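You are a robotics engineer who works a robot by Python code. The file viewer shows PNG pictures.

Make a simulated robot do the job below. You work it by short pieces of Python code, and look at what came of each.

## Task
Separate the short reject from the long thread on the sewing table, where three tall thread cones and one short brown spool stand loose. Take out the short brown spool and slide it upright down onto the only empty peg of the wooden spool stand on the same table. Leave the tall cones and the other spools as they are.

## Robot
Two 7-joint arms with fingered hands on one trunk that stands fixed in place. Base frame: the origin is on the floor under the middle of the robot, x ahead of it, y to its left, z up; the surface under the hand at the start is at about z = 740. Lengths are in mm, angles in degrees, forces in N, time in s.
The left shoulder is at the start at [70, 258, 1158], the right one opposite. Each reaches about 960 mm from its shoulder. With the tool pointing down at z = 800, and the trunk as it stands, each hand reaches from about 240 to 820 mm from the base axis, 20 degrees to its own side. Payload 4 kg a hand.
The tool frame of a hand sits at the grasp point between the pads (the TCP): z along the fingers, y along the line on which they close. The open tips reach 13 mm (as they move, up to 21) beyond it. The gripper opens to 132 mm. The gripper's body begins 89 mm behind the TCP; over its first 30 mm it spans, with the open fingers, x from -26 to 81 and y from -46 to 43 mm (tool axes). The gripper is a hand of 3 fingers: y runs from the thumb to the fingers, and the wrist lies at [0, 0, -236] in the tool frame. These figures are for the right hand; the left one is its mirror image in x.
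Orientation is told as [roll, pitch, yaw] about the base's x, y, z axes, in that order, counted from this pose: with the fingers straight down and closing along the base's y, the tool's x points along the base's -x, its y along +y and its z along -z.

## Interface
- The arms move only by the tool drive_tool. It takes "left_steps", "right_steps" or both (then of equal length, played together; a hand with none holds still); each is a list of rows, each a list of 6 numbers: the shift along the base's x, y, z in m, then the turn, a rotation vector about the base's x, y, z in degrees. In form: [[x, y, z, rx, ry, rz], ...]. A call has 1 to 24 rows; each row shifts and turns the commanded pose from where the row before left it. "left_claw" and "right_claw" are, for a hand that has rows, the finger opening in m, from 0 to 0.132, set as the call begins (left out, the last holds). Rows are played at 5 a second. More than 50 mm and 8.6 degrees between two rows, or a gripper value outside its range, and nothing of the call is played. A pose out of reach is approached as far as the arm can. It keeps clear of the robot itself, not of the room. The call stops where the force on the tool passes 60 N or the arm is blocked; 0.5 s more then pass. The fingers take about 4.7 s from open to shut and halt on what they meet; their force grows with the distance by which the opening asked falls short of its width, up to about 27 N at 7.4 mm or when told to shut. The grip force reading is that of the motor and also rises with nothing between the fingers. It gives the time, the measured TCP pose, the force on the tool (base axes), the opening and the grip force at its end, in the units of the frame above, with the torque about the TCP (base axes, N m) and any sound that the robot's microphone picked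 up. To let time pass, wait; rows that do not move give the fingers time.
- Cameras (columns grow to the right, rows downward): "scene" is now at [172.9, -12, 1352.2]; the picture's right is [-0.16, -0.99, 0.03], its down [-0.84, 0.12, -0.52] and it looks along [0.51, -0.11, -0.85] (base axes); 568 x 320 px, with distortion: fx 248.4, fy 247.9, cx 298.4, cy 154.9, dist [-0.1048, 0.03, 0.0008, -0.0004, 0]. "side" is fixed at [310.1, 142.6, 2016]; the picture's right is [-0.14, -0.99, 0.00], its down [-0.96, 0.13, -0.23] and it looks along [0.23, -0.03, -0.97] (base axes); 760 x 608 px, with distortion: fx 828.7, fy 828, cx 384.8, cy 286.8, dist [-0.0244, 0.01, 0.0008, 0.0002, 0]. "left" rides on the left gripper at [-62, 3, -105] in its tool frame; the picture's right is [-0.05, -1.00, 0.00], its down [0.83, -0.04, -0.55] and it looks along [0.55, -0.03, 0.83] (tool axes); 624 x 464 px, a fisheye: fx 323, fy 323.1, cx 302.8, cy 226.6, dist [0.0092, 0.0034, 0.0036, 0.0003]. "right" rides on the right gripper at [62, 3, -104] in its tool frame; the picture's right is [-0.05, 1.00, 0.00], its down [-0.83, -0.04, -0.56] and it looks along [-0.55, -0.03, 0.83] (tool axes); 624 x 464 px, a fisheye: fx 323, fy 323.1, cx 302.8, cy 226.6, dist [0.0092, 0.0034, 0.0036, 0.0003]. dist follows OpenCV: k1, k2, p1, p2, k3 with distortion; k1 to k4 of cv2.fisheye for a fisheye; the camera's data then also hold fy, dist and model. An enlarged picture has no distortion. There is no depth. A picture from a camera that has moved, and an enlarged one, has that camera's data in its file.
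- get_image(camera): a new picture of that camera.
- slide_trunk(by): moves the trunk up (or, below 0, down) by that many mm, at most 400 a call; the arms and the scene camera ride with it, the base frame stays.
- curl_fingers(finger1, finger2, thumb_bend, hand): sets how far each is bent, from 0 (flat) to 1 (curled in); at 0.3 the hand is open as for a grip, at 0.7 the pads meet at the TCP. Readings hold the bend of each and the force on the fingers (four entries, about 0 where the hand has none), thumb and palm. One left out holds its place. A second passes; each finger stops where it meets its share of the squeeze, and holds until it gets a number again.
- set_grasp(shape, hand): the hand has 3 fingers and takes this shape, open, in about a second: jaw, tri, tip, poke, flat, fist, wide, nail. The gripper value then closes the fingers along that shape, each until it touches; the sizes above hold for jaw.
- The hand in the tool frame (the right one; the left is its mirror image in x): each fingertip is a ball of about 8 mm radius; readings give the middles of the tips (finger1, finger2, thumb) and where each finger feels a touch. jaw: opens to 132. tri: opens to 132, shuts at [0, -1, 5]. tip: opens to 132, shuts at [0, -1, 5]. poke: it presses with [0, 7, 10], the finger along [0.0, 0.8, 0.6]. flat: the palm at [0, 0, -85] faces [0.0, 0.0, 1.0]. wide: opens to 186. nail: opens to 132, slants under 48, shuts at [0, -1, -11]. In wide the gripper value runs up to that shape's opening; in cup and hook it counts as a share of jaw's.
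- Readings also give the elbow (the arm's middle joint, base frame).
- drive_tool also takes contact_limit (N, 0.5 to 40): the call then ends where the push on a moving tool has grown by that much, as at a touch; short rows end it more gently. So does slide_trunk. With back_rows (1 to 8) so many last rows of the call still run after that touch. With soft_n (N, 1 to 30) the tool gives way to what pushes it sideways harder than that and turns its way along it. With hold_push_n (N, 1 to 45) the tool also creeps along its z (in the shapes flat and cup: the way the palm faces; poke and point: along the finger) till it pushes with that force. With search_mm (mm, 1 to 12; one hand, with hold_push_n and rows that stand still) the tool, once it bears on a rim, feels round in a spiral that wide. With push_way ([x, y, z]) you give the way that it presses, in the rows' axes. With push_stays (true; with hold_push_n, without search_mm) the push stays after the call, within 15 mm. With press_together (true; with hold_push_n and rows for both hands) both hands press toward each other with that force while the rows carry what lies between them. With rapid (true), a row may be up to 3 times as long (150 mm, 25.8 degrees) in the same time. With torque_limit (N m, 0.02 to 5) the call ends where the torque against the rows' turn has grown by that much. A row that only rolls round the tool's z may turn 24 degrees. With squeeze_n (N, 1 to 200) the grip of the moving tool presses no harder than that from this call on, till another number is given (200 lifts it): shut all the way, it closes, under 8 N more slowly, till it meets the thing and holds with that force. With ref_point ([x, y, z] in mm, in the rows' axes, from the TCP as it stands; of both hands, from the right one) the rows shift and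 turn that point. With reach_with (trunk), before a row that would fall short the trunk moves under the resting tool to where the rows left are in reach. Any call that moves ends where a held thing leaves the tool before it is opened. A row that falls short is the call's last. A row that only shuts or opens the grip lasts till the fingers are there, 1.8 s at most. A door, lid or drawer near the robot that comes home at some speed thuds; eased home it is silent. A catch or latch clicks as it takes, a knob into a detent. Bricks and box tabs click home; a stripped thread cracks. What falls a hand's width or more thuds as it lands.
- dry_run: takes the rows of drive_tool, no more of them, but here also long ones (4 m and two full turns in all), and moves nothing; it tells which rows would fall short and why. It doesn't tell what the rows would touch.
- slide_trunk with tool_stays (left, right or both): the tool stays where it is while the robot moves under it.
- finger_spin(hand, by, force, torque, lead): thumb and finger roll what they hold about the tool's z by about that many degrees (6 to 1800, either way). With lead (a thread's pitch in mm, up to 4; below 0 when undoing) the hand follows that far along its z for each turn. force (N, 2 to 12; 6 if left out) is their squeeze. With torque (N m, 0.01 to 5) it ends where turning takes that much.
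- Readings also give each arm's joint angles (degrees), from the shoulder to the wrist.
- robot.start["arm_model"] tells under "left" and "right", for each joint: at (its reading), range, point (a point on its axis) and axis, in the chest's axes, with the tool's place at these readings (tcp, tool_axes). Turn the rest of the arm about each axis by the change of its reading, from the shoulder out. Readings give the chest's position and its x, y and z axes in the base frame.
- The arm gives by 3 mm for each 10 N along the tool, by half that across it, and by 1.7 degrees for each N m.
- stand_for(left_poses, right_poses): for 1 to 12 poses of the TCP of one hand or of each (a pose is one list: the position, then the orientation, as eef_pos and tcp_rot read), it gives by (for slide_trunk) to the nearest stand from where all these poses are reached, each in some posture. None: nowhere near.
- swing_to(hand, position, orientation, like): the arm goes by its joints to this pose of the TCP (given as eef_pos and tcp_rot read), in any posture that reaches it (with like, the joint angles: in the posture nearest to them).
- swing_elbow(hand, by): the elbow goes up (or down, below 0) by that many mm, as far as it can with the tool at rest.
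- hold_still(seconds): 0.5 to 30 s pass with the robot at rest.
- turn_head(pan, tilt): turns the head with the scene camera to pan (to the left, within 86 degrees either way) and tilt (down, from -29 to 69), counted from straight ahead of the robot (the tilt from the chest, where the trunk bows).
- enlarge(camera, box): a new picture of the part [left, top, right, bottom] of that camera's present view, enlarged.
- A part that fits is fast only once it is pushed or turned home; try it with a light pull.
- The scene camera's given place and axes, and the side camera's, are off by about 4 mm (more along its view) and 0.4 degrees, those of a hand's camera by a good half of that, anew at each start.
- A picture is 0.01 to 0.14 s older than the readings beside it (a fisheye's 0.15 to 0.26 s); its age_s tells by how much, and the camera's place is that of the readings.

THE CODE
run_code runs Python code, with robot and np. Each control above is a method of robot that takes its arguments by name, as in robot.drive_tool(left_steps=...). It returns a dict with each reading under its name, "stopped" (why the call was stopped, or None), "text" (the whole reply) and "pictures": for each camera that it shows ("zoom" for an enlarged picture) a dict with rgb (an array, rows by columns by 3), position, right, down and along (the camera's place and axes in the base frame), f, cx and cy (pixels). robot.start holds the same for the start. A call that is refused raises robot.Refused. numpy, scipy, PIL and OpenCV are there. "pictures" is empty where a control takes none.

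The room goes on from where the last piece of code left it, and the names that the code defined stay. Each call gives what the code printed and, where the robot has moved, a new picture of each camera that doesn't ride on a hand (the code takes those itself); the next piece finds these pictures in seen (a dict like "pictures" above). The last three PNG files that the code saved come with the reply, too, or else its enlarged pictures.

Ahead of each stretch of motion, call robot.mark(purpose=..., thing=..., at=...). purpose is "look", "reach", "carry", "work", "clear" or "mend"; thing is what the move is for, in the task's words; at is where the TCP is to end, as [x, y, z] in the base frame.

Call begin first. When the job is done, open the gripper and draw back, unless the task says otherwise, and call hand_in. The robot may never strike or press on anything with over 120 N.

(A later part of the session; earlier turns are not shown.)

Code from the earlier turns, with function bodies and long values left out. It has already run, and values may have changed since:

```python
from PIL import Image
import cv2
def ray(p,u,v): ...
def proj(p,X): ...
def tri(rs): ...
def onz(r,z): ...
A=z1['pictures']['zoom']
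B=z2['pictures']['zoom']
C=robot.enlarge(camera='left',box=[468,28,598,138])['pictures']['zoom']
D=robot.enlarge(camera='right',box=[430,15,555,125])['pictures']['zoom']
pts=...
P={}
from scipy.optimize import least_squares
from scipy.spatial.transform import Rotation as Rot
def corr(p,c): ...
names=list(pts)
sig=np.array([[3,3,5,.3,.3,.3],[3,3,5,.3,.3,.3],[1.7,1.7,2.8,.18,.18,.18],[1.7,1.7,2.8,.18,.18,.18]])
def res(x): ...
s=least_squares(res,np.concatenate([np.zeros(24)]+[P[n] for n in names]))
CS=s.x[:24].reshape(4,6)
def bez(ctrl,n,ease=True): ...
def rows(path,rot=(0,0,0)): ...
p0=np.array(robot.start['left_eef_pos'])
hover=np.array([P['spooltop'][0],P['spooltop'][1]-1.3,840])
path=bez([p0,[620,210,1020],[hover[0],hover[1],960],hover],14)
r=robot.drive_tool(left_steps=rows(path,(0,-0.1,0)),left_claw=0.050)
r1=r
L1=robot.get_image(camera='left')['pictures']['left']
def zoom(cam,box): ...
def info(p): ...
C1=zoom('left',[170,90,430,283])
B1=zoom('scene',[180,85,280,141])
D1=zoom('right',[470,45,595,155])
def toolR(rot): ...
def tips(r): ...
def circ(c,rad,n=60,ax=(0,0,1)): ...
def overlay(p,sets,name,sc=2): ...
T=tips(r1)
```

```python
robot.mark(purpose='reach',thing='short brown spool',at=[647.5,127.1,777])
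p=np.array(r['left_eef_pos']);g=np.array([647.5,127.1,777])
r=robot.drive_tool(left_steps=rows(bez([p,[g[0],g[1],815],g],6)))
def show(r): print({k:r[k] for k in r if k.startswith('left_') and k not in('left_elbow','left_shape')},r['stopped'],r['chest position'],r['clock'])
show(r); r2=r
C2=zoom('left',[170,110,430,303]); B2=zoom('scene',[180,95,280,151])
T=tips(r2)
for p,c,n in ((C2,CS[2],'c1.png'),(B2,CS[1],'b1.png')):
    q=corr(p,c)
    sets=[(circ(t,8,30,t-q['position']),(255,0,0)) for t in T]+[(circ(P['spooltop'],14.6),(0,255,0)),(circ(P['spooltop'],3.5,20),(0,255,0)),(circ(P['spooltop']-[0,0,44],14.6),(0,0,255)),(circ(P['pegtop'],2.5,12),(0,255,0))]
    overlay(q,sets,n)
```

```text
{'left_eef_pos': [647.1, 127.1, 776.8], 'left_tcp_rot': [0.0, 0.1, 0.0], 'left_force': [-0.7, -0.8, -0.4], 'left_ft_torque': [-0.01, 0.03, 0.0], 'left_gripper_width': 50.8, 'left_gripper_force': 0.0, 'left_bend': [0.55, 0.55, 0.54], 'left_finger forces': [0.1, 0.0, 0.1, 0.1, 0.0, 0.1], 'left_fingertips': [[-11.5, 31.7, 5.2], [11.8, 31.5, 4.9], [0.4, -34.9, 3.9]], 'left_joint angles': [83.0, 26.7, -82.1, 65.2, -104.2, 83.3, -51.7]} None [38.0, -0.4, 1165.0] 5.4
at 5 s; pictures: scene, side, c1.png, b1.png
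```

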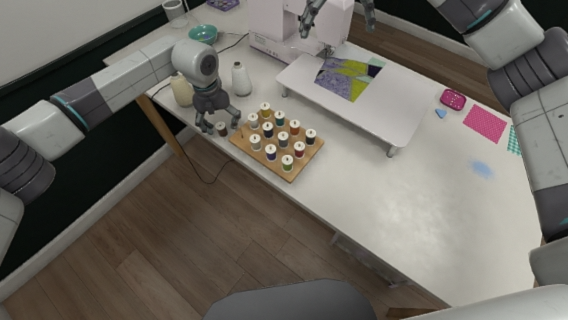

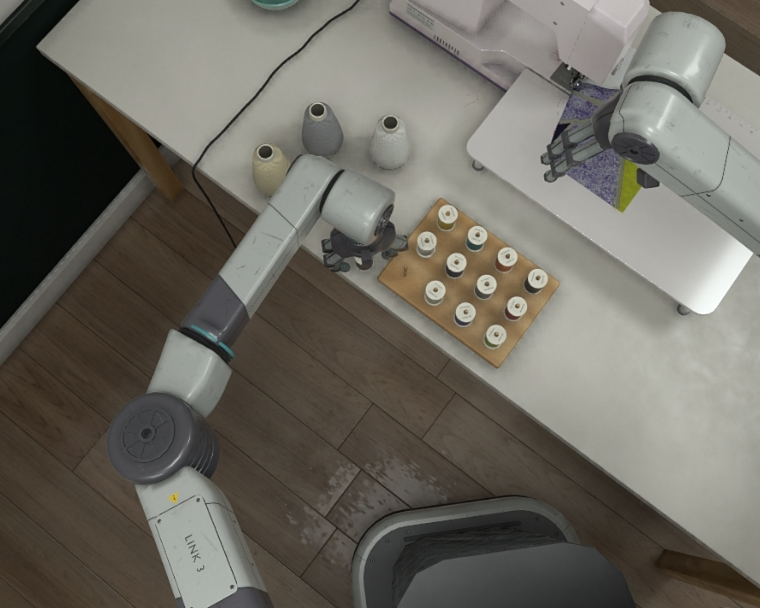

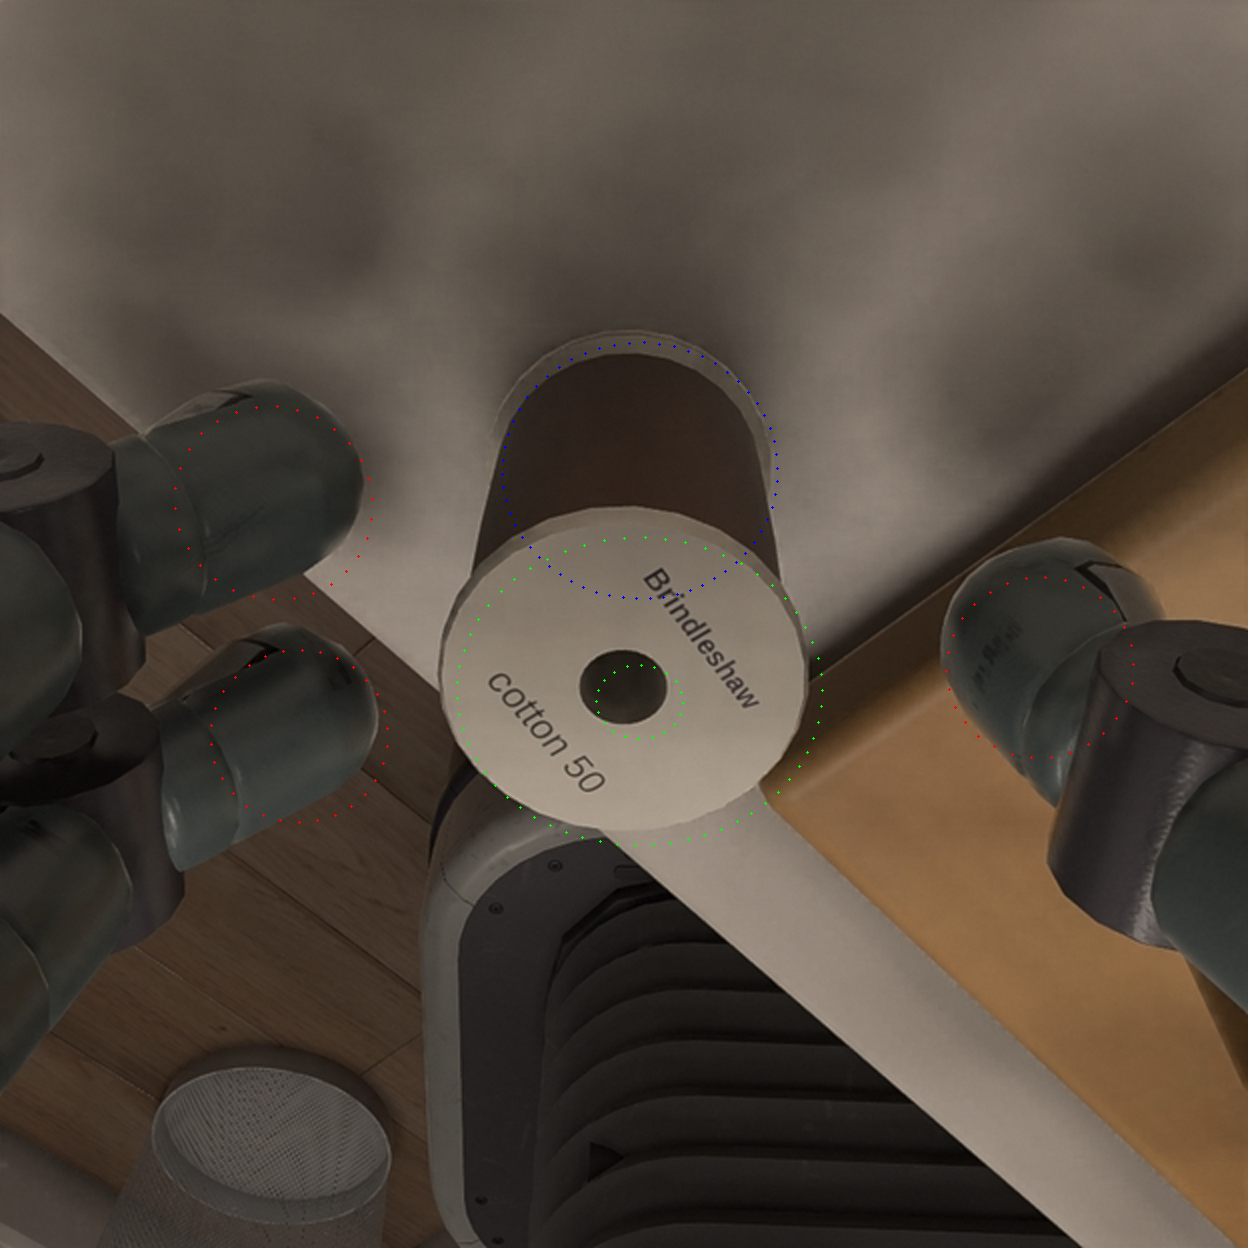

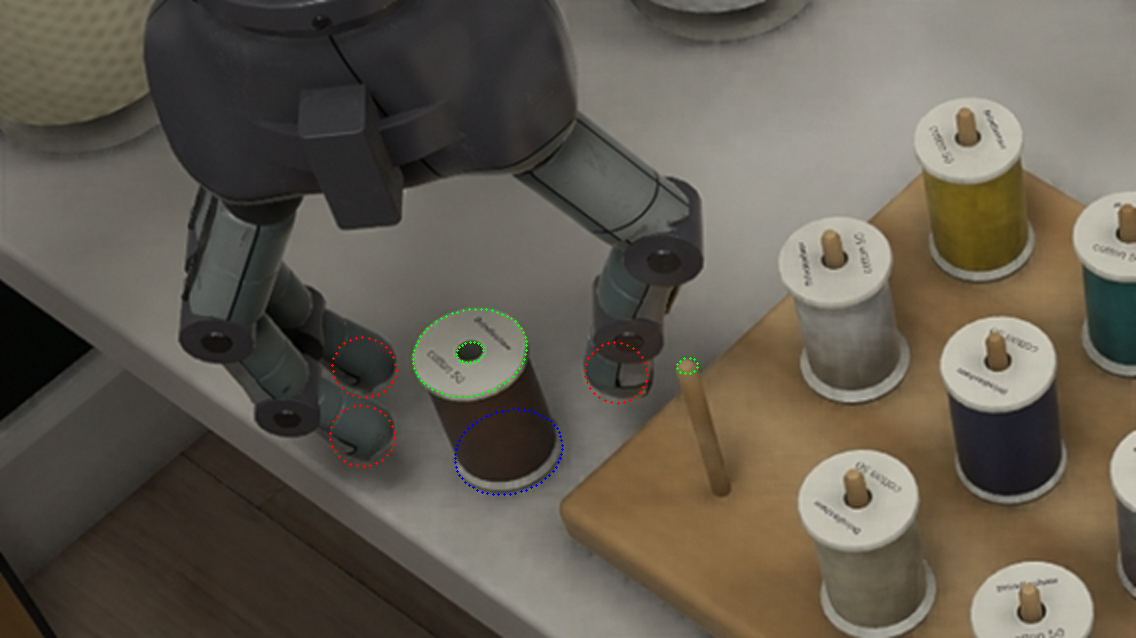

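```python
robot.mark(purpose='reach',thing='short brown spool',at=[647.5,127.1,777])
r=robot.drive_tool(left_steps=[[0,0,0,0,0,0]],left_claw=0.0,squeeze_n=10)
print(r['text']); r3=r
C3=zoom('left',[170,110,430,303]); B3=zoom('scene',[180,95,280,151])
for p in (C2,C3,B2,B3): info(p)
Image.fromarray(np.hstack([C2['rgb'],C3['rgb']])).save('c1.png')
Image.fromarray(B3['rgb']).resize((1136,638),Image.LANCZOS).save('b1.png')
```

```text
clock: 7.5
left_eef_pos: [646.9, 127.2, 777.1]
left_tcp_rot: [0.0, 0.1, 0.0]
left_force: [-0.1, -0.3, 1.2]
left_mean force: [-0.05, -0.23, 0.3]
left_ft_torque: [0.02, 0.02, 0.01]
left_gripper_width: 23.3
left_gripper_force: 7.5
left_shape: jaw
left_bend: [0.62, 0.63, 0.64]
left_finger forces: [3.1, 2.7, 0.0, 0.0, 5.5, 0.0]
left_fingertips: [[-11.5, 21.0, 5.0], [12.7, 19.3, 4.6], [0.0, -19.0, 3.8]]
left_touch: [[-8.0, 15.4, 5.9], [9.0, 14.8, 5.4], [0.0, -11.6, 3.8]]
left_joint angles: [83.0, 26.7, -82.1, 65.2, -104.2, 83.3, -51.7]
left_elbow: [376.7, 383.5, 1064.6]
right_eef_pos: [652.9, -182.1, 1061.4]
right_tcp_rot: [-0.1, 0.1, 0.0]
right_force: [0.2, -0.4, 0.0]
right_mean force: [-0.08, 0.05, -0.18]
right_ft_torque: [-0.02, 0.02, 0.01]
right_gripper_width: 131.9
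right_gripper_force: 0.1
right_shape: jaw
right_bend: [0.3, 0.3, 0.3]
right_finger forces: [0.1, 0.1, 0.1, 0.0, 0.0, 0.0]
right_fingertips: [[12.1, 74.2, 5.1], [-12.2, 73.8, 4.6], [-0.5, -74.8, 3.8]]
right_joint angles: [95.2, 30.5, -61.7, 88.6, 84.1, -115.4, -34.3]
right_elbow: [378.8, -407.1, 1147.0]
left joints allow a turn about the tool's z of: [120.0, -230.0]
trunk travel left (down, up): [-195.0, 267.0]
chest position: [37.9, -0.3, 1165.0]
chest axes: [[0.9825, 0.0, -0.1863], [0.0, 1.0, 0.0001], [0.1863, -0.0001, 0.9825]]
head pan, tilt: [-9.5, 47.9]
{'position': array([711.4, 130.3, 880.7]), 'right': array([ 0.05, -1.  ,  0.  ]), 'down': array([-0.83, -0.04,  0.56]), 'along': array([-0.56, -0.03, -0.83]), 'f': 700.8, 'cx': 319.5, 'cy': 362.7, 'age_s': 0.197} (624, 624, 3)
{'position': array([711.2, 130.4, 881.1]), 'right': array([ 0.05, -1.  ,  0.  ]), 'down': array([-0.83, -0.04,  0.56]), 'along': array([-0.56, -0.03, -0.83]), 'f': 700.8, 'cx': 319.5, 'cy': 362.7, 'age_s': 0.196} (624, 624, 3)
{'position': array([ 173.3,  -13.4, 1352.9]), 'right': array([-0.16, -0.99,  0.03]), 'down': array([-0.84,  0.12, -0.52]), 'along': array([ 0.51, -0.11, -0.85]), 'f': 1363.0, 'cx': 668.7, 'cy': 339.9, 'age_s': 0.031} (319, 568, 3)
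{'position': array([ 173.1,  -13.3, 1352.9]), 'right': array([-0.16, -0.99,  0.03]), 'down': array([-0.84,  0.12, -0.52]), 'along': array([ 0.51, -0.11, -0.85]), 'f': 1363.0, 'cx': 668.7, 'cy': 339.9, 'age_s': 0.03} (319, 568, 3)
at 8 s; pictures: scene, side, c1.png, b1.png
```

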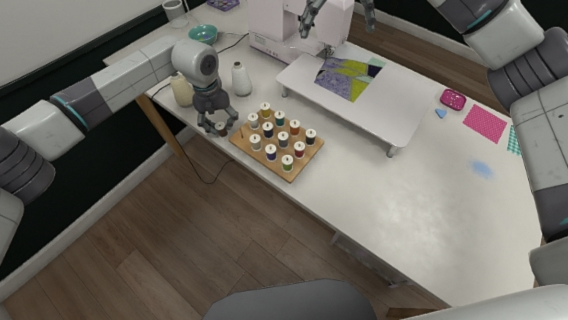

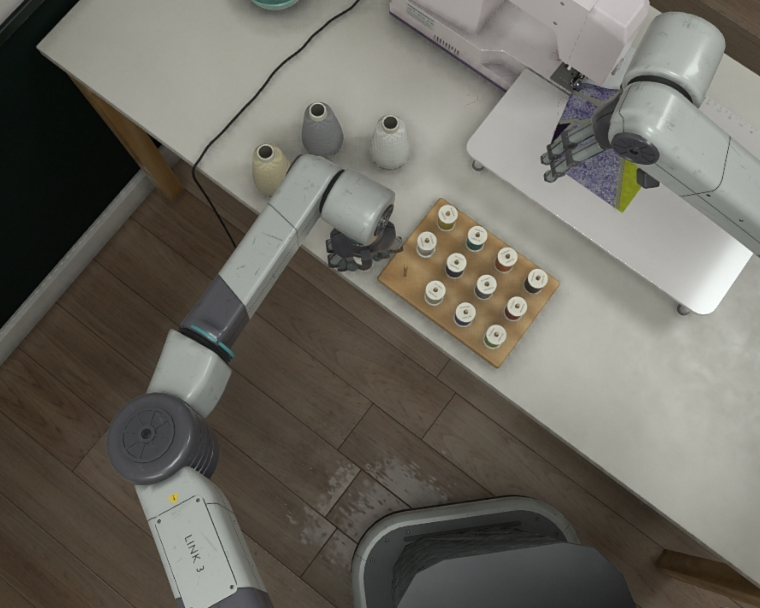

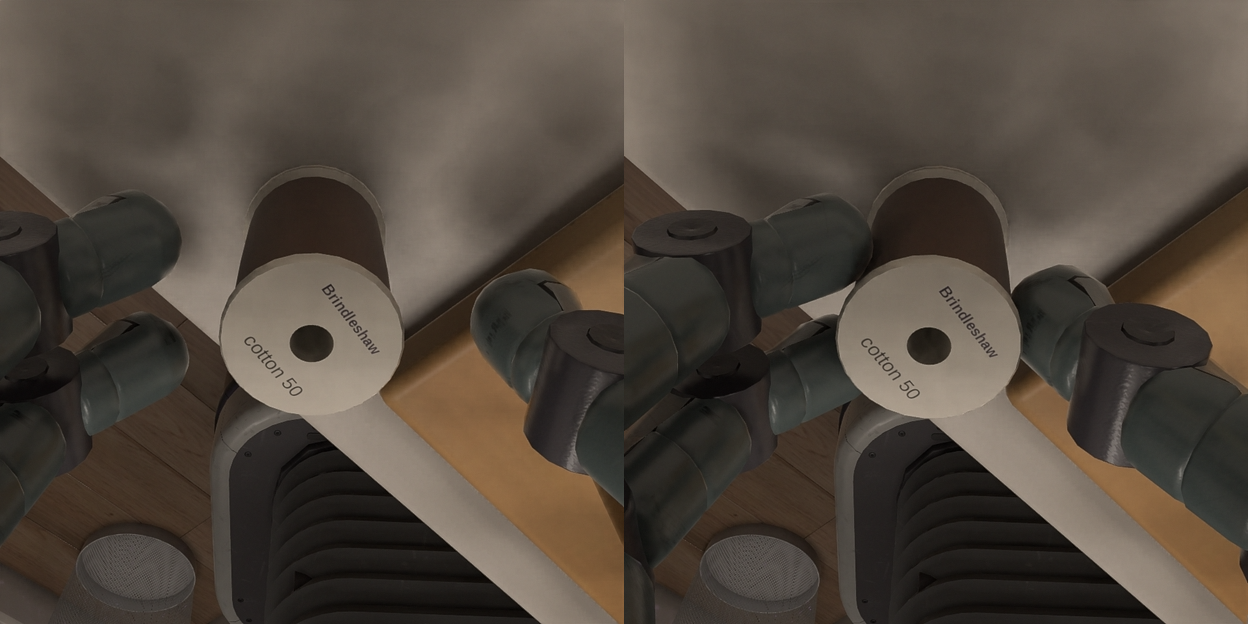

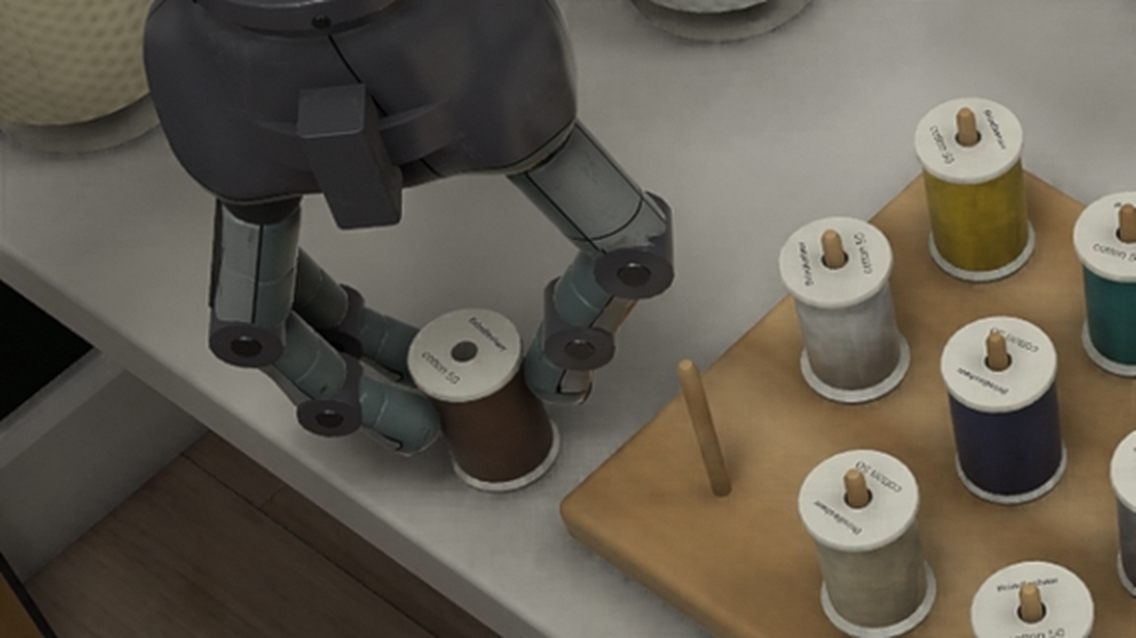

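```python
p=np.array(r['left_eef_pos']);g=p+[-33.0,-60.8,92]
path=bez([p,p+[0,0,75],p+[-3,-6,108],g],11)
for x in path:
    b=P['spooltop']-[0,0,44]+x-p
    print(x,round(np.linalg.norm((b-P['pegtop'])[:2]),1),round(b[2]-P['pegtop'][2],1))
    assert np.linalg.norm((b-P['pegtop'])[:2])>35 or b[2]-P['pegtop'][2]>12
robot.mark(purpose='carry',thing='short brown spool',at=[float(g[0]),float(g[1]),794])
r=robot.drive_tool(left_steps=rows(path)); show(r); r4=r
C4=zoom('left',[200,70,420,290]); B4=zoom('scene',[190,92,290,148]); D4=zoom('right',[460,25,580,125])
for p in (C4,B4,D4): info(p)
for p,n in ((C4,'c1.png'),(B4,'b1.png'),(D4,'d1.png')): overlay(p,[],n)
```

```text
[646.9 127.2 777.1] 68.6 -70.0
[646.9  127.2  780.05] 68.6 -67.1
[646.87 127.14 788.66] 68.5 -58.4
[646.73 126.87 802.23] 68.2 -44.9
[646.24 125.94 819.64] 67.2 -27.5
[644.86 123.33 839.3 ] 64.2 -7.8
[641.27 116.65 858.47] 56.6 11.4
[634.   103.23 870.66] 41.4 23.5
[625.78  88.14 873.02] 24.2 25.9
[619.32  76.31 871.57] 10.7 24.5
[615.28  68.91 869.81] 2.3 22.7
[613.9  66.4 869.1] 0.9 22.0
{'left_eef_pos': [616.0, 66.8, 871.0], 'left_tcp_rot': [0.0, 0.1, 0.0], 'left_force': [0.2, -0.3, -0.2], 'left_ft_torque': [-0.01, -0.01, -0.03], 'left_gripper_width': 22.5, 'left_gripper_force': 9.7, 'left_bend': [0.62, 0.63, 0.64], 'left_finger forces': [4.0, 4.3, 0.0, 0.0, 8.3, 0.0], 'left_fingertips': [[-11.5, 21.0, 5.0], [12.7, 19.3, 4.6], [-0.7, -17.7, 4.4]], 'left_touch': [[-8.2, 16.1, 4.5], [9.3, 15.4, 4.6], [0.1, -12.1, 3.5]], 'left_joint angles': [89.4, 24.1, -80.0, 73.5, -101.3, 92.2, -41.7]} None [37.9, -0.6, 1165.0] 10.4
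{'position': array([677.4,  70.4, 975.9]), 'right': array([ 0.05, -1.  ,  0.  ]), 'down': array([-0.83, -0.04,  0.56]), 'along': array([-0.56, -0.03, -0.83]), 'f': 809.6, 'cx': 289.6, 'cy': 450.9, 'age_s': 0.212} (624, 624, 3)
{'position': array([ 173.3,  -13.6, 1352.9]), 'right': array([-0.16, -0.99,  0.03]), 'down': array([-0.84,  0.12, -0.52]), 'along': array([ 0.51, -0.11, -0.85]), 'f': 1371.7, 'cx': 614.5, 'cy': 357.4, 'age_s': 0.046} (319, 568, 3)
{'position': array([ 590.5, -179.3, 1166.6]), 'right': array([ 0.05,  1.  , -0.  ]), 'down': array([ 0.83, -0.04,  0.55]), 'along': array([ 0.55, -0.03, -0.83]), 'f': 747.7, 'cx': -409.4, 'cy': 819.6, 'age_s': 0.192} (624, 624, 3)
at 10 s; pictures: scene, side, c1.png, b1.png, d1.png
```

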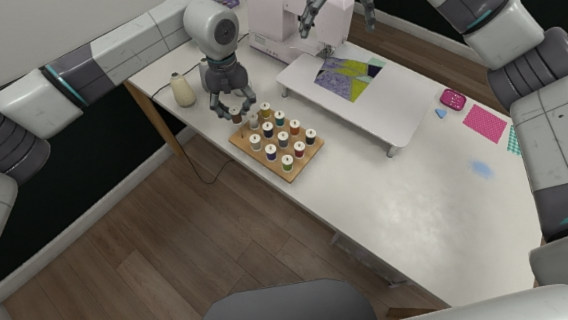

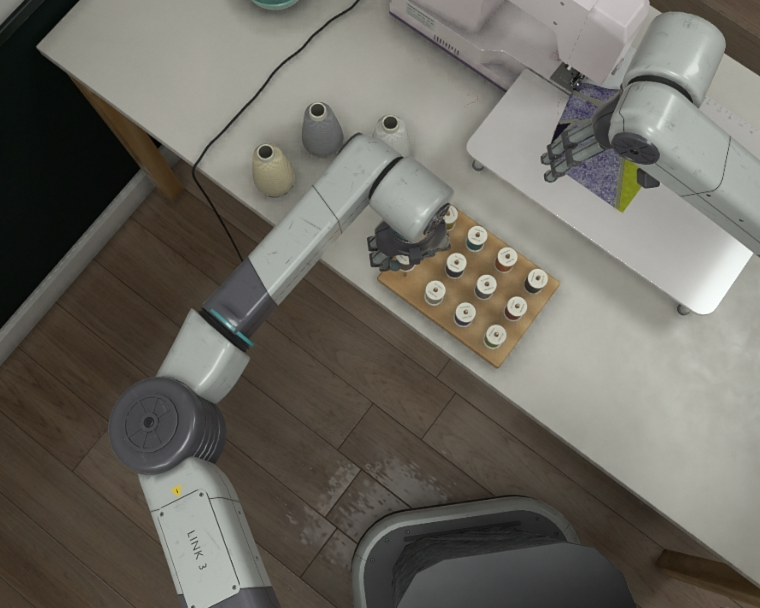

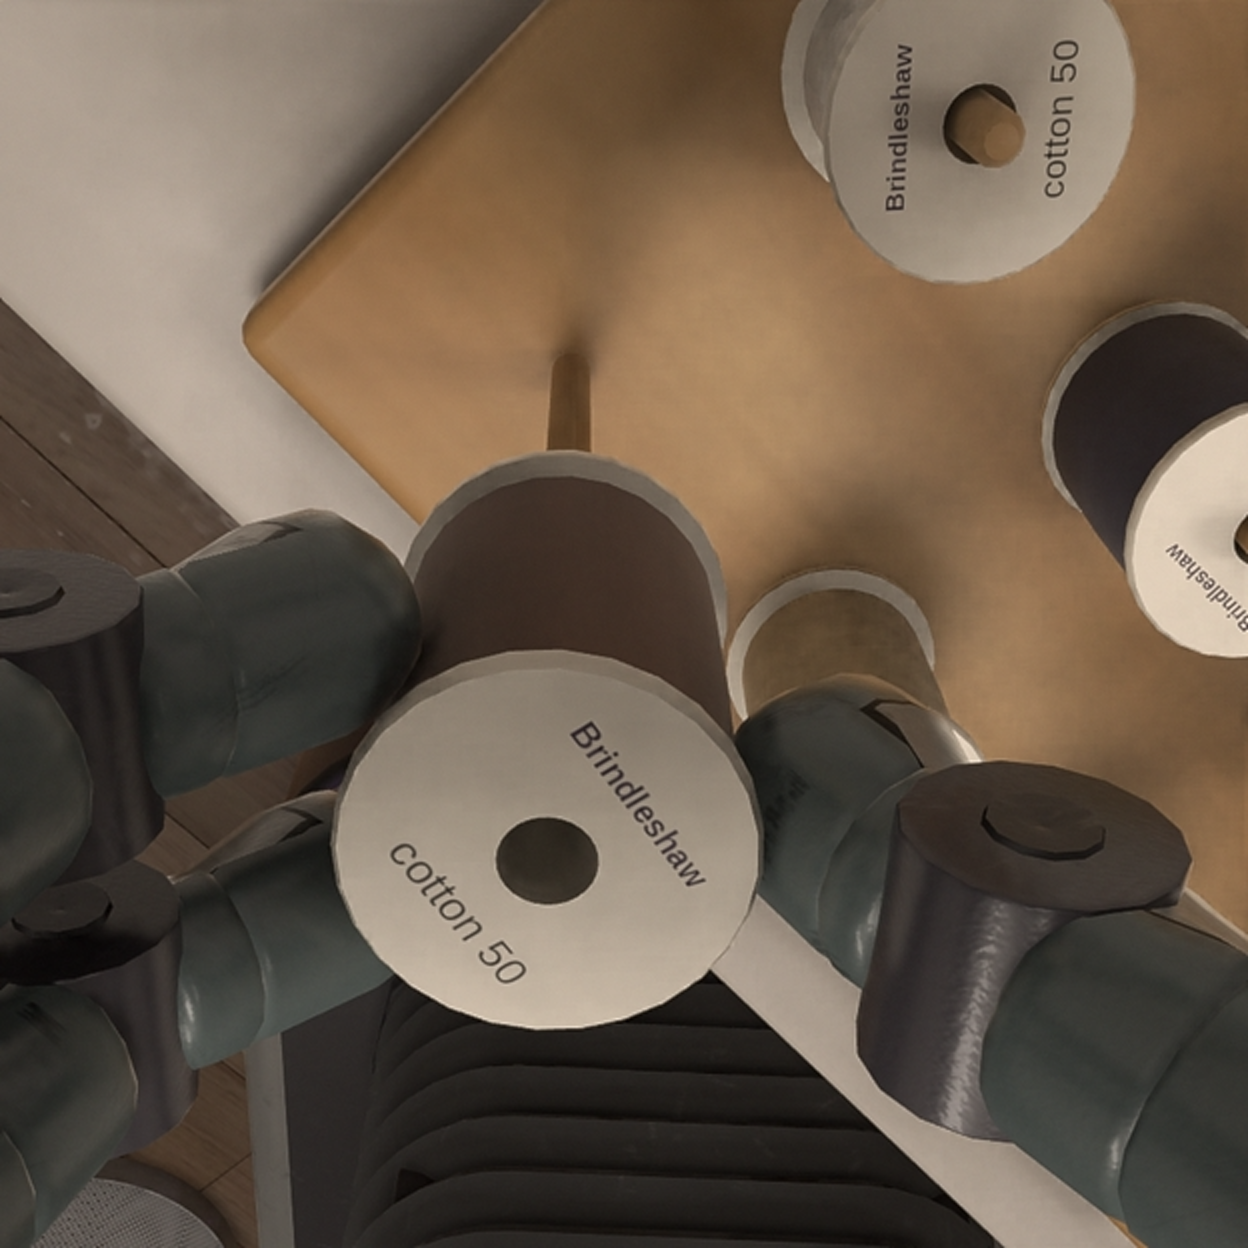

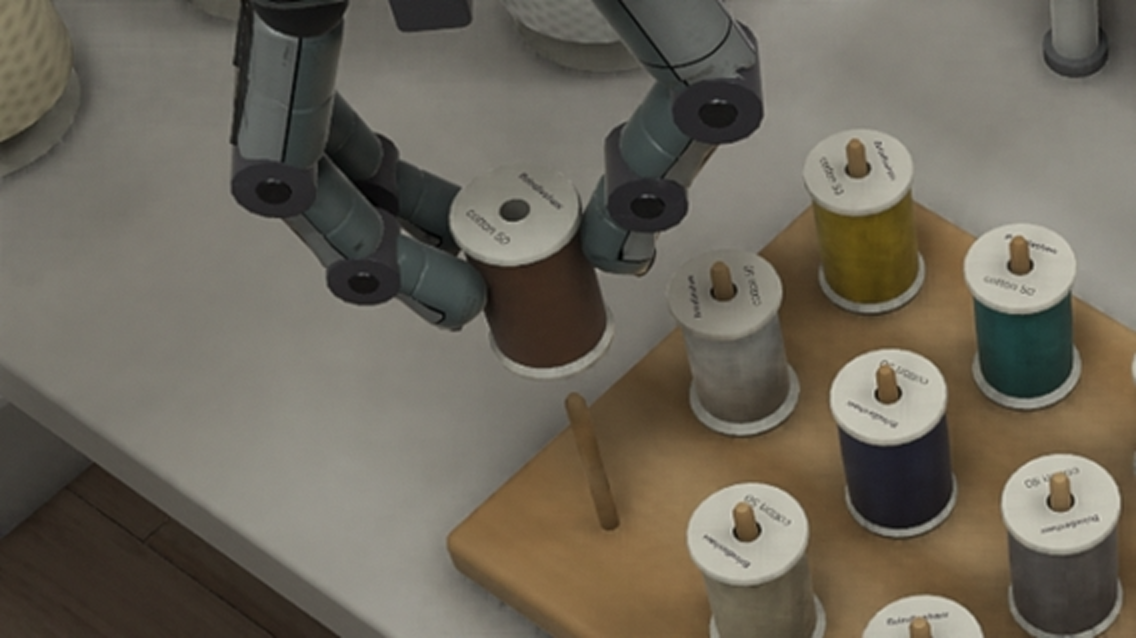

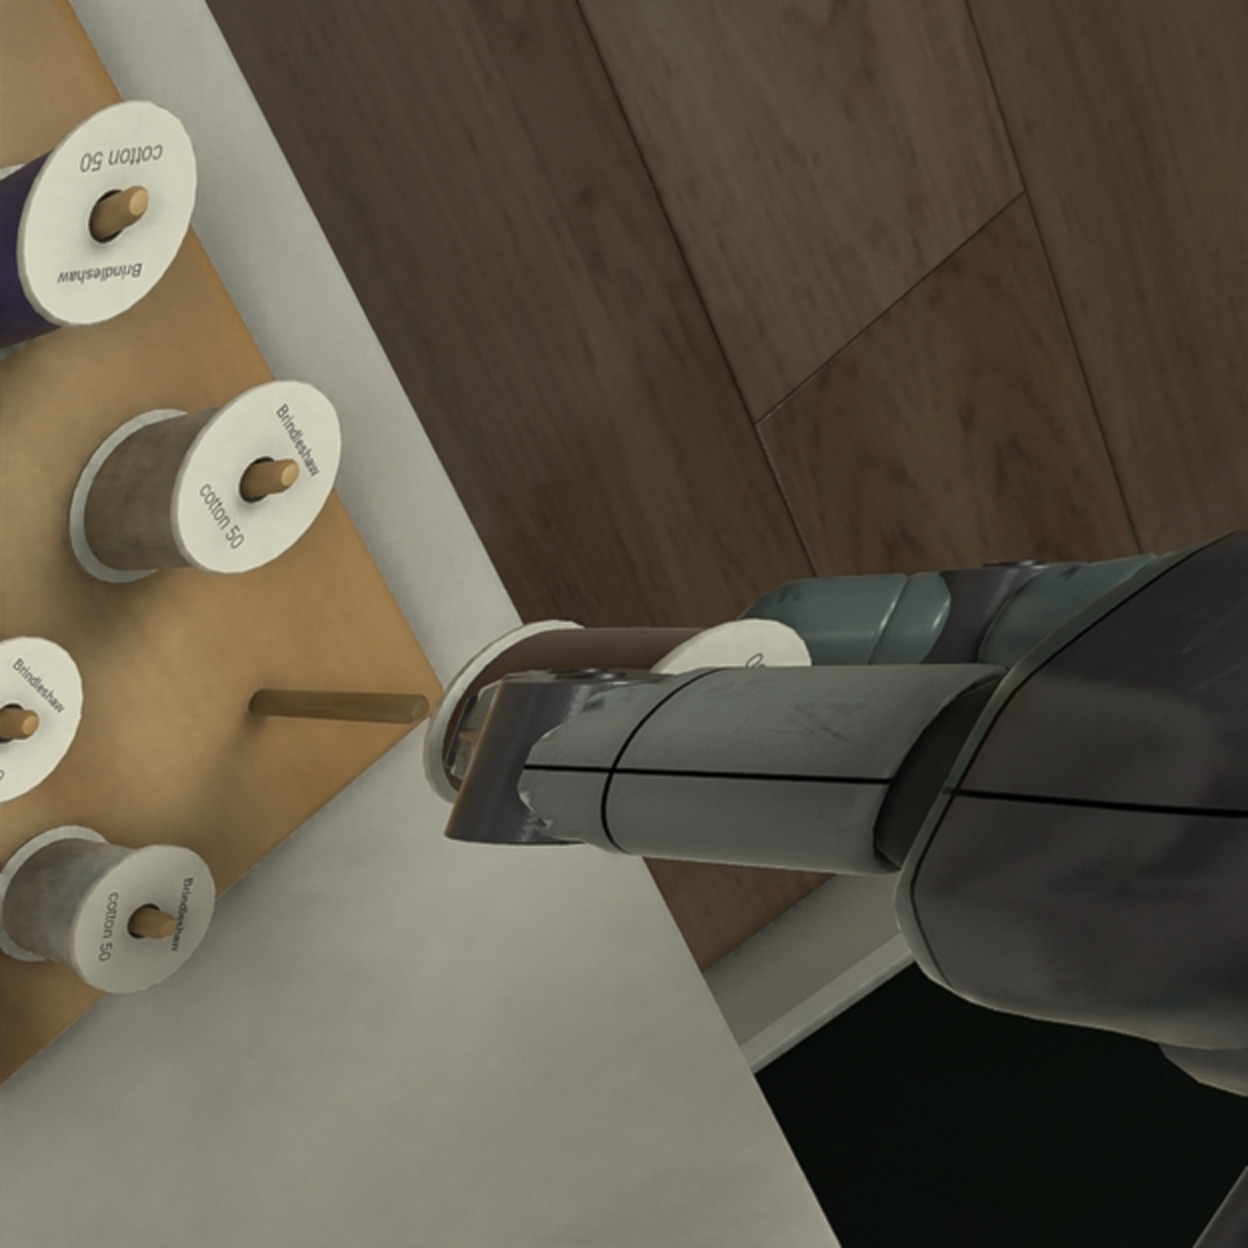

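```python
A4=zoom('side',[355,215,481,316]); D4b=zoom('right',[485,45,550,95])
from scipy.ndimage import map_coordinates, gaussian_filter
def fixcam(p,c,lm):
    q=corr(p,c)
    Xs=np.array([P[n] for n in lm]);uv=np.array(list(lm.values()),float)
    def f(t):
        qq=dict(q);qq['position']=q['position']+t
        return np.r_[(proj(qq,Xs)-uv).ravel()/0.7,t/1.5]
    s=least_squares(f,np.zeros(3));q['position']=q['position']+s.x;print('cam shift',s.x,'res',s.fun[:-3]*.7);return q
h=lambda d:{k:((u-.5)/2,(v-.5)/2) for k,(u,v) in d.items()}
qC=fixcam(C4,CS[2],h({'hole_w':(981,124),'peg_w':(1001,139),'pegbase':(571,371)}))
qB=fixcam(B4,CS[1],h({'pegtop':(573.5,399.5),'pegbase':(608,523),'hole_w':(723,291),'hole_b':(747,529),'peg_w':(720,267),'peg_b':(743,508)}))
qD=fixcam(D4,CS[3],h({'pegtop':(419,711),'pegbase':(260,703),'hole_b':(258,480),'peg_b':(288,473),'hole_w':(145,921)}))
qDb=corr(D4b,CS[3]);qDb['position']=qD['position'];qA=corr(A4,CS[0])
# edge points (2x picture coordinates): (camera, which circle, points)
E=[(qC,'top',[(338,880),(365,945),(420,995),(480,1021),(550,1029),(620,1020),(690,989),(740,935),(762,870)]),
(qC,'hole',[(496,861),(598,861),(547,817),(547,904)]),
(qC,'bot',[(410,545),(440,503),(500,463),(565,450),(630,465),(690,512),(720,580)]),
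(qB,'hole',[(499,212),(529,207),(513,199),(515,221)]),
(qB,'bot',[(497,358),(515,373),(545,380),(580,371),(605,351),(614,328)]),
(qD,'bot',[(555,620),(520,626),(480,652),(445,690),(426,735),(426,775)]),
(qD,'top',[(760,619),(795,631),(810,657),(725,623)])]
def sp(x,w):
    c=x[:3];ax=np.array([x[3],x[4],1]);ax/=np.linalg.norm(ax)
    return (c,x[5],ax) if w=='bot' else (c+x[6]*ax,x[5] if w=='top' else x[7],ax)
def f(x):
    o=[]
    for q,w,ps in E:
        c,R,ax=sp(x,w)
        for u,v in ps:
            a,d=ray(q,(u-.5)/2,(v-.5)/2);X=a+d*((c-a)@ax)/(d@ax);o.append((np.linalg.norm(X-c)-R)/0.25)
    return np.r_[o,(x[6]-43.7)/0.7]
s=least_squares(f,[616,68,835,0,0,14.7,44,3.5]);xs=s.x
print(xs[:3],np.degrees(xs[3:5]),xs[5:],np.std(s.fun)*.25,'top',sp(xs,'top')[0]);print('offset from peg',xs[:3]-P['pegtop'])
sets=[(circ(*sp(xs,w)[:2],60,sp(xs,w)[2]),col) for w,col in(('top',(0,255,0)),('hole',(0,255,0)),('bot',(255,0,0)))]+[(np.linspace(P['pegbase'],P['pegtop']+[0,0,70],40),(0,0,255)),(circ(P['pegtop'],1.8,10),(0,255,255)),(circ(P['pegbase'],2.5,10),(0,255,255)),([xs[:3]],(255,255,0))]
overlay(qA,sets,'a1.png');overlay(qDb,sets,'d1.png');overlay(qC,sets,'c1.png')
```

```text
cam shift [ 0.61 -1.13 -0.48] res [-0.3   0.48  0.19 -0.54  0.2   0.08]
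cam shift [-0.7  -0.21  0.19] res [-0.16 -1.16  0.59  0.23 -0.12 -0.25  0.35  1.03 -0.8   0.03  0.17  0.16]
cam shift [-0.1   0.51 -1.06] res [ 1.03 -0.62  0.02 -1.01 -0.32 -0.05 -0.65  1.44  0.02 -0.07]
[616.1   68.14 835.6 ] [0.28 0.87] [14.81 43.54  3.49] 0.35126660630381296 top [616.31  68.8  879.13]
offset from peg [ 0.4   0.33 24.74]
at 10 s; pictures: a1.png, d1.png, c1.png
```

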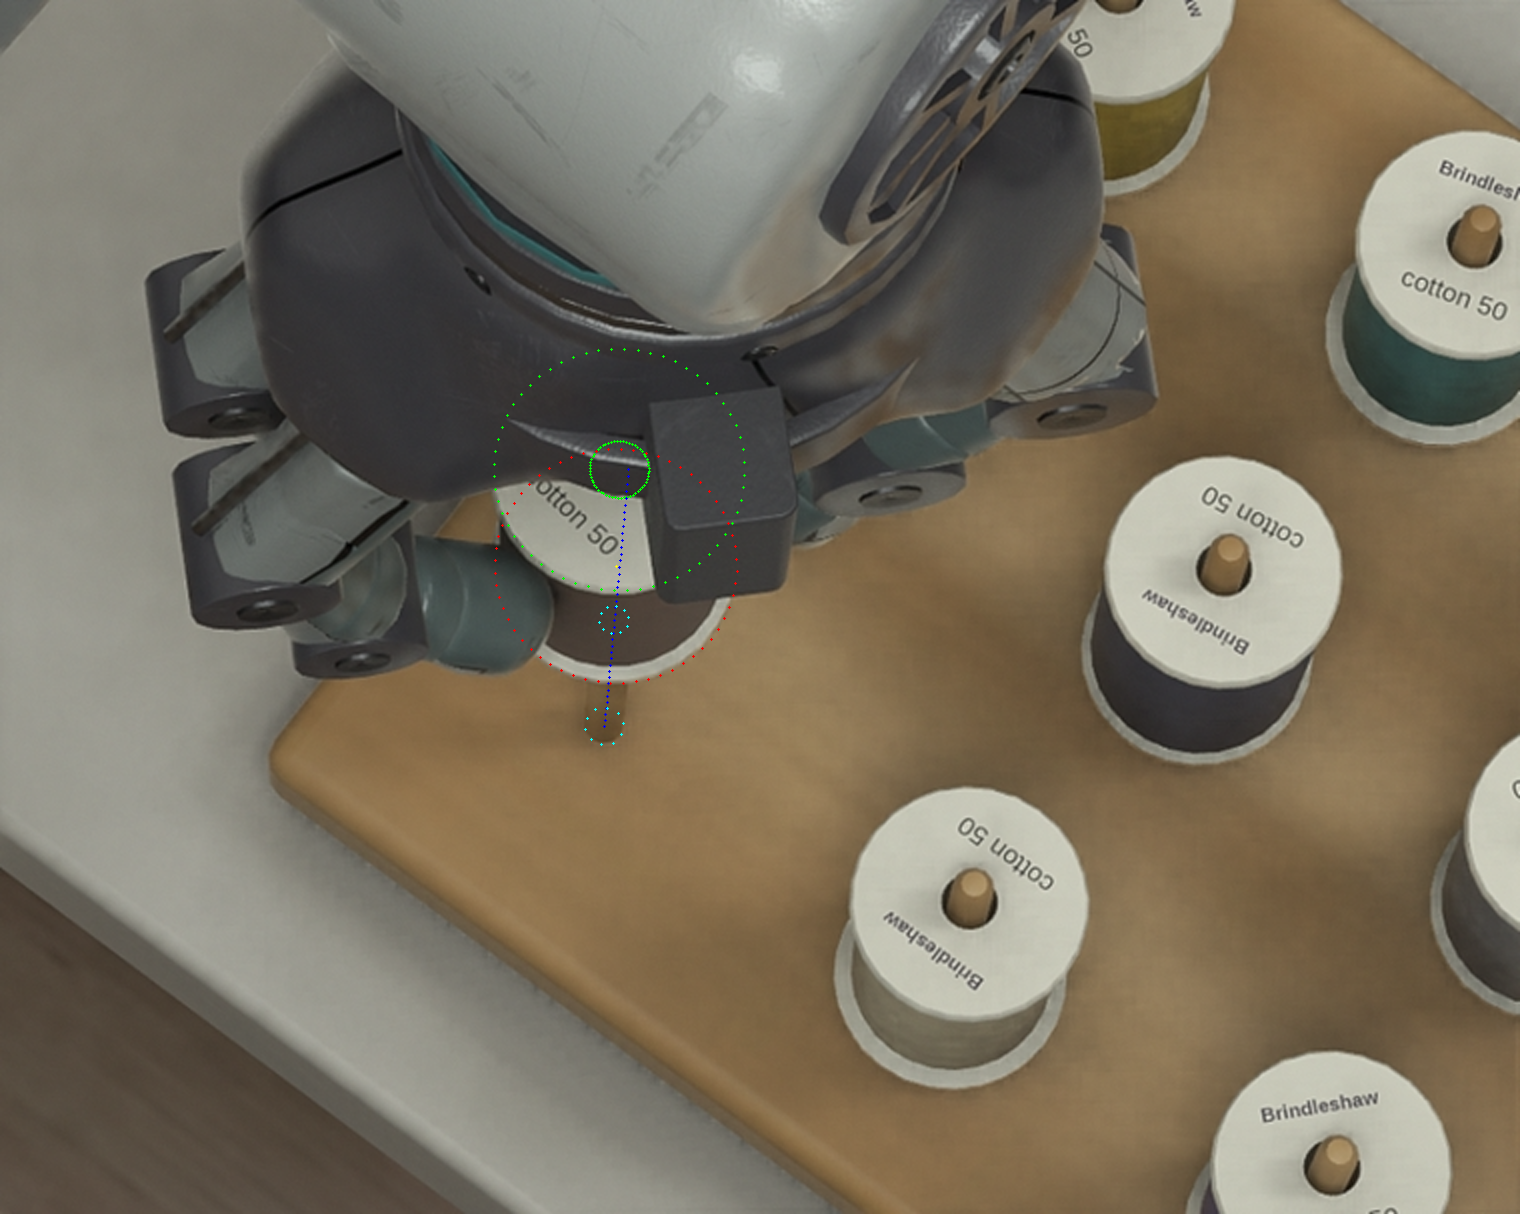

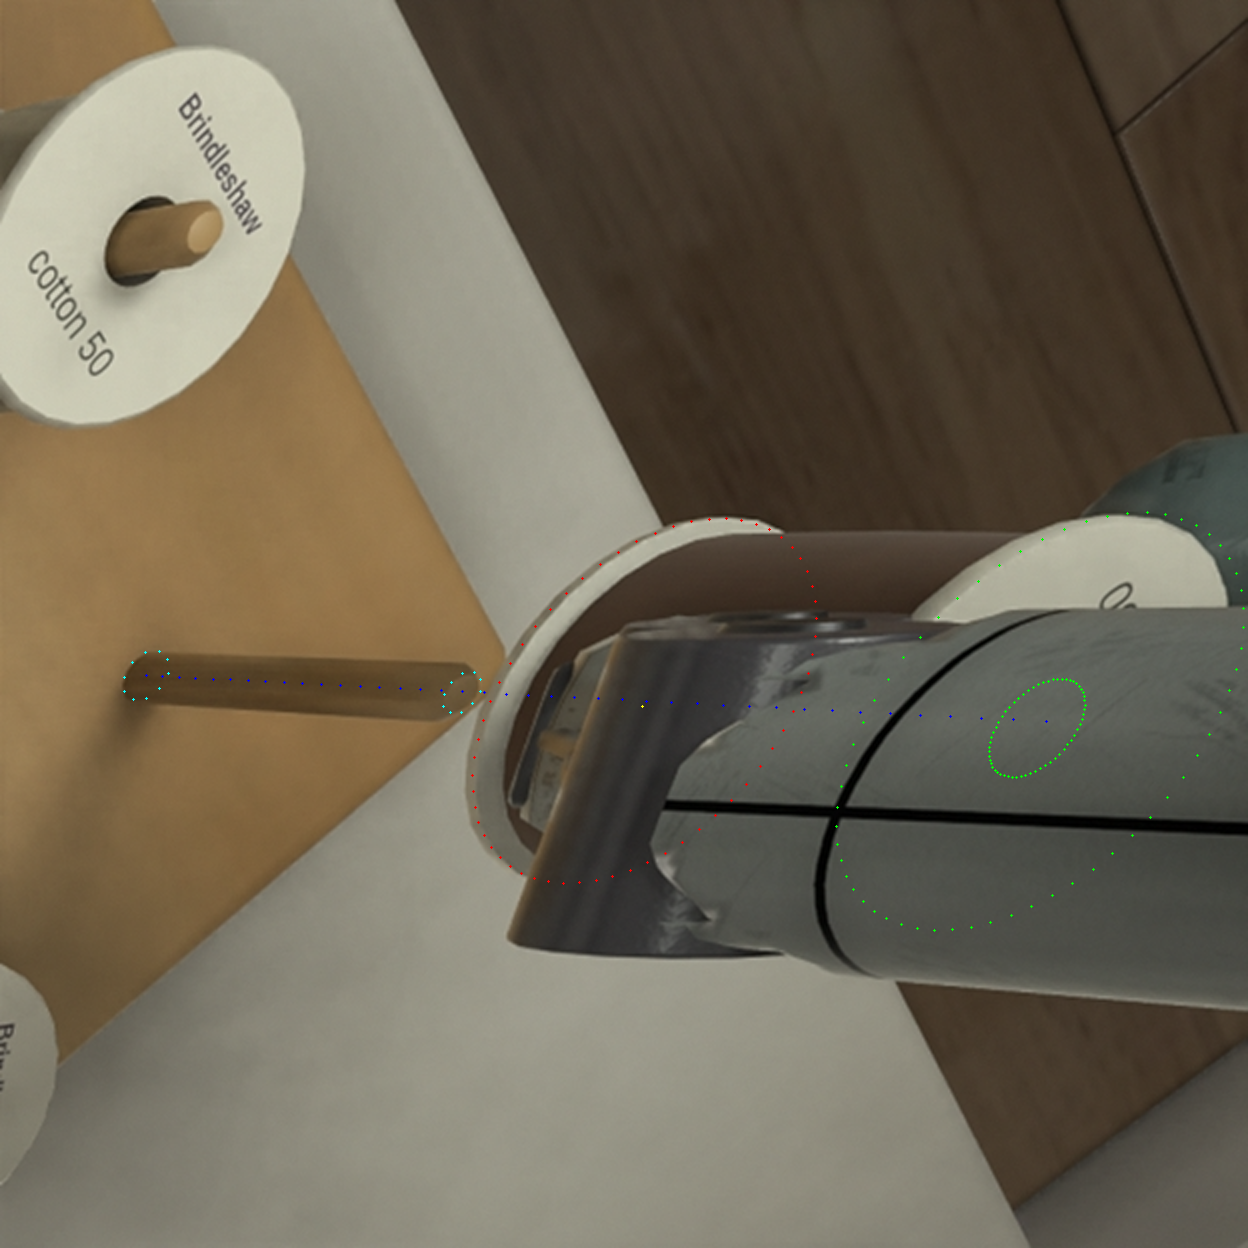

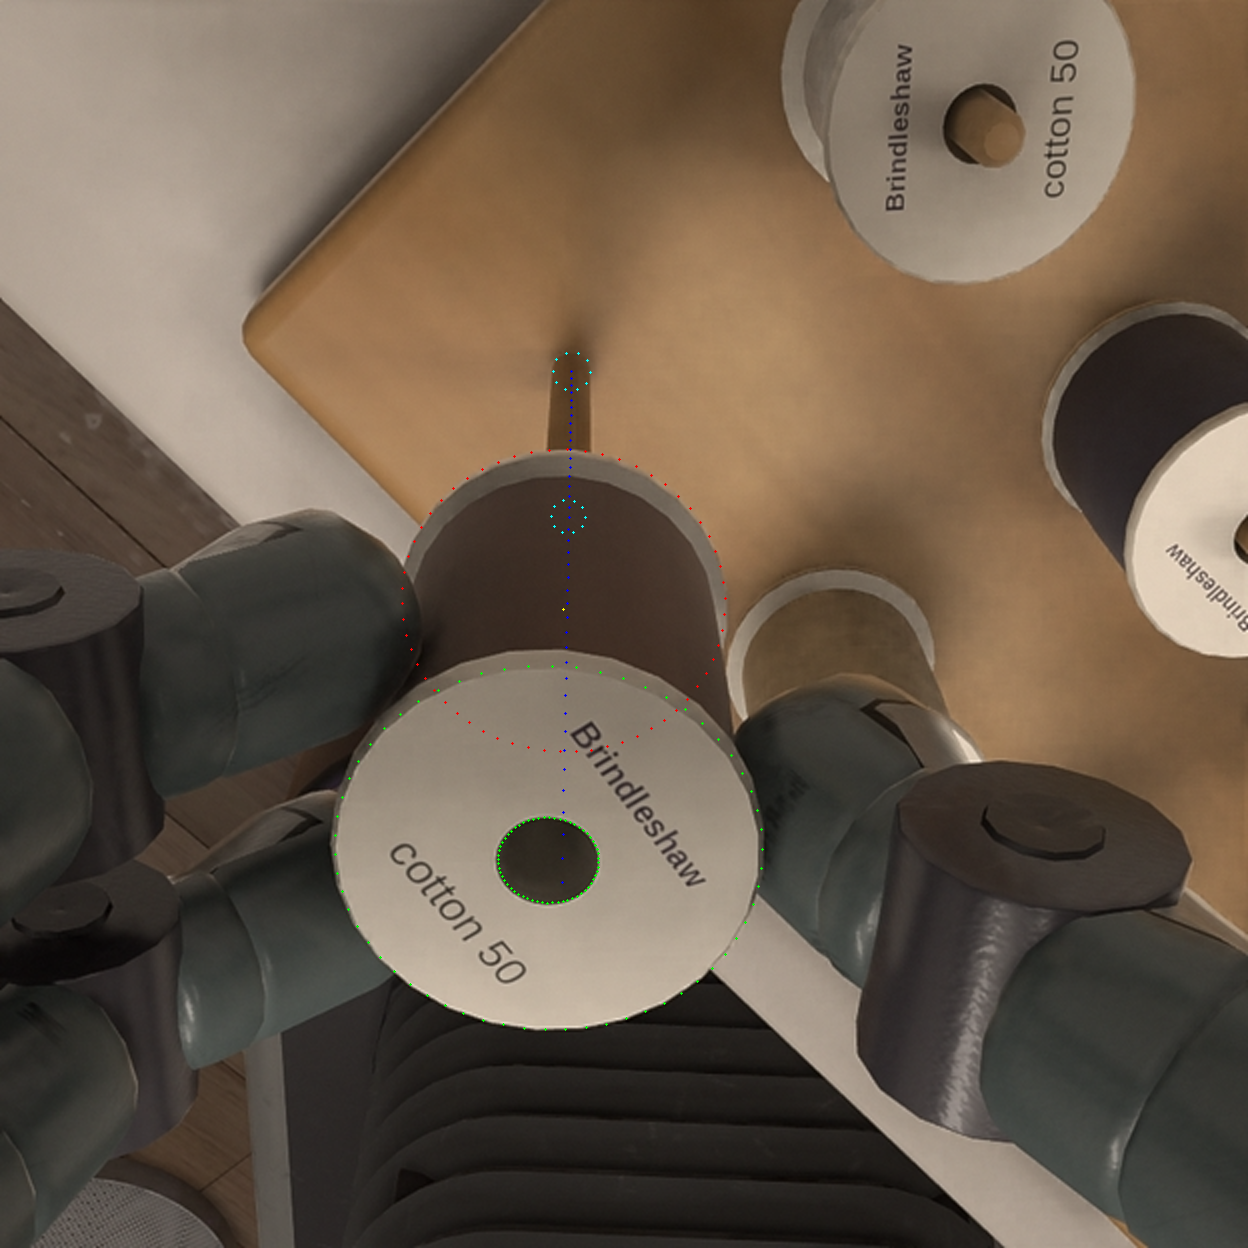

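```python
robot.mark(purpose='carry',thing='short brown spool onto the empty peg',at=[615.6,66.0,792])
st=[[-0.0001,-0.0002,-0.005,0.2,0,0]]*4+[[0,0,-d/1000,0,0,0] for d in [2.5]*4+[5]*8+[3,2,2,1.5,1.2]]
r=robot.drive_tool(left_steps=st,contact_limit=3); show(r); r5=r
print([l for l in r['text'].splitlines() if not l.startswith(('left_','right_'))])
C5=zoom('left',[200,70,460,300]); B5=zoom('scene',[195,105,290,158])
for p,n in ((C5,'c1.png'),(B5,'b1.png')): overlay(p,[],n)
```

```text
{'left_eef_pos': [614.8, 65.6, 792.8], 'left_tcp_rot': [1.0, 0.0, 0.1], 'left_force': [0.1, 0.4, 1.8], 'left_ft_torque': [0.0, -0.01, 0.02], 'left_gripper_width': 22.4, 'left_gripper_force': 10.4, 'left_bend': [0.62, 0.63, 0.64], 'left_finger forces': [4.4, 4.7, 0.0, 0.0, 8.6, 0.1], 'left_fingertips': [[-11.5, 21.0, 5.0], [12.7, 19.3, 4.6], [-0.7, -17.7, 4.4]], 'left_touch': [[-7.3, 15.9, 5.0], [9.5, 15.0, 5.4], [-0.3, -12.6, 4.0]], 'left_joint angles': [84.2, 22.3, -83.2, 69.9, -105.1, 85.9, -42.6]} None [37.4, -0.5, 1165.1] 14.8
['clock: 14.8', "left joints allow a turn about the tool's z of: [130.0, -220.0]", 'trunk travel left (down, up): [-195.0, 267.0]', 'chest position: [37.4, -0.5, 1165.1]', 'chest axes: [[0.9826, 0.0001, -0.1859], [0.0, 1.0, 0.0003], [0.1859, -0.0003, 0.9826]]', 'head pan, tilt: [-9.5, 47.9]']
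at 15 s; pictures: scene, side, c1.png, b1.png
```

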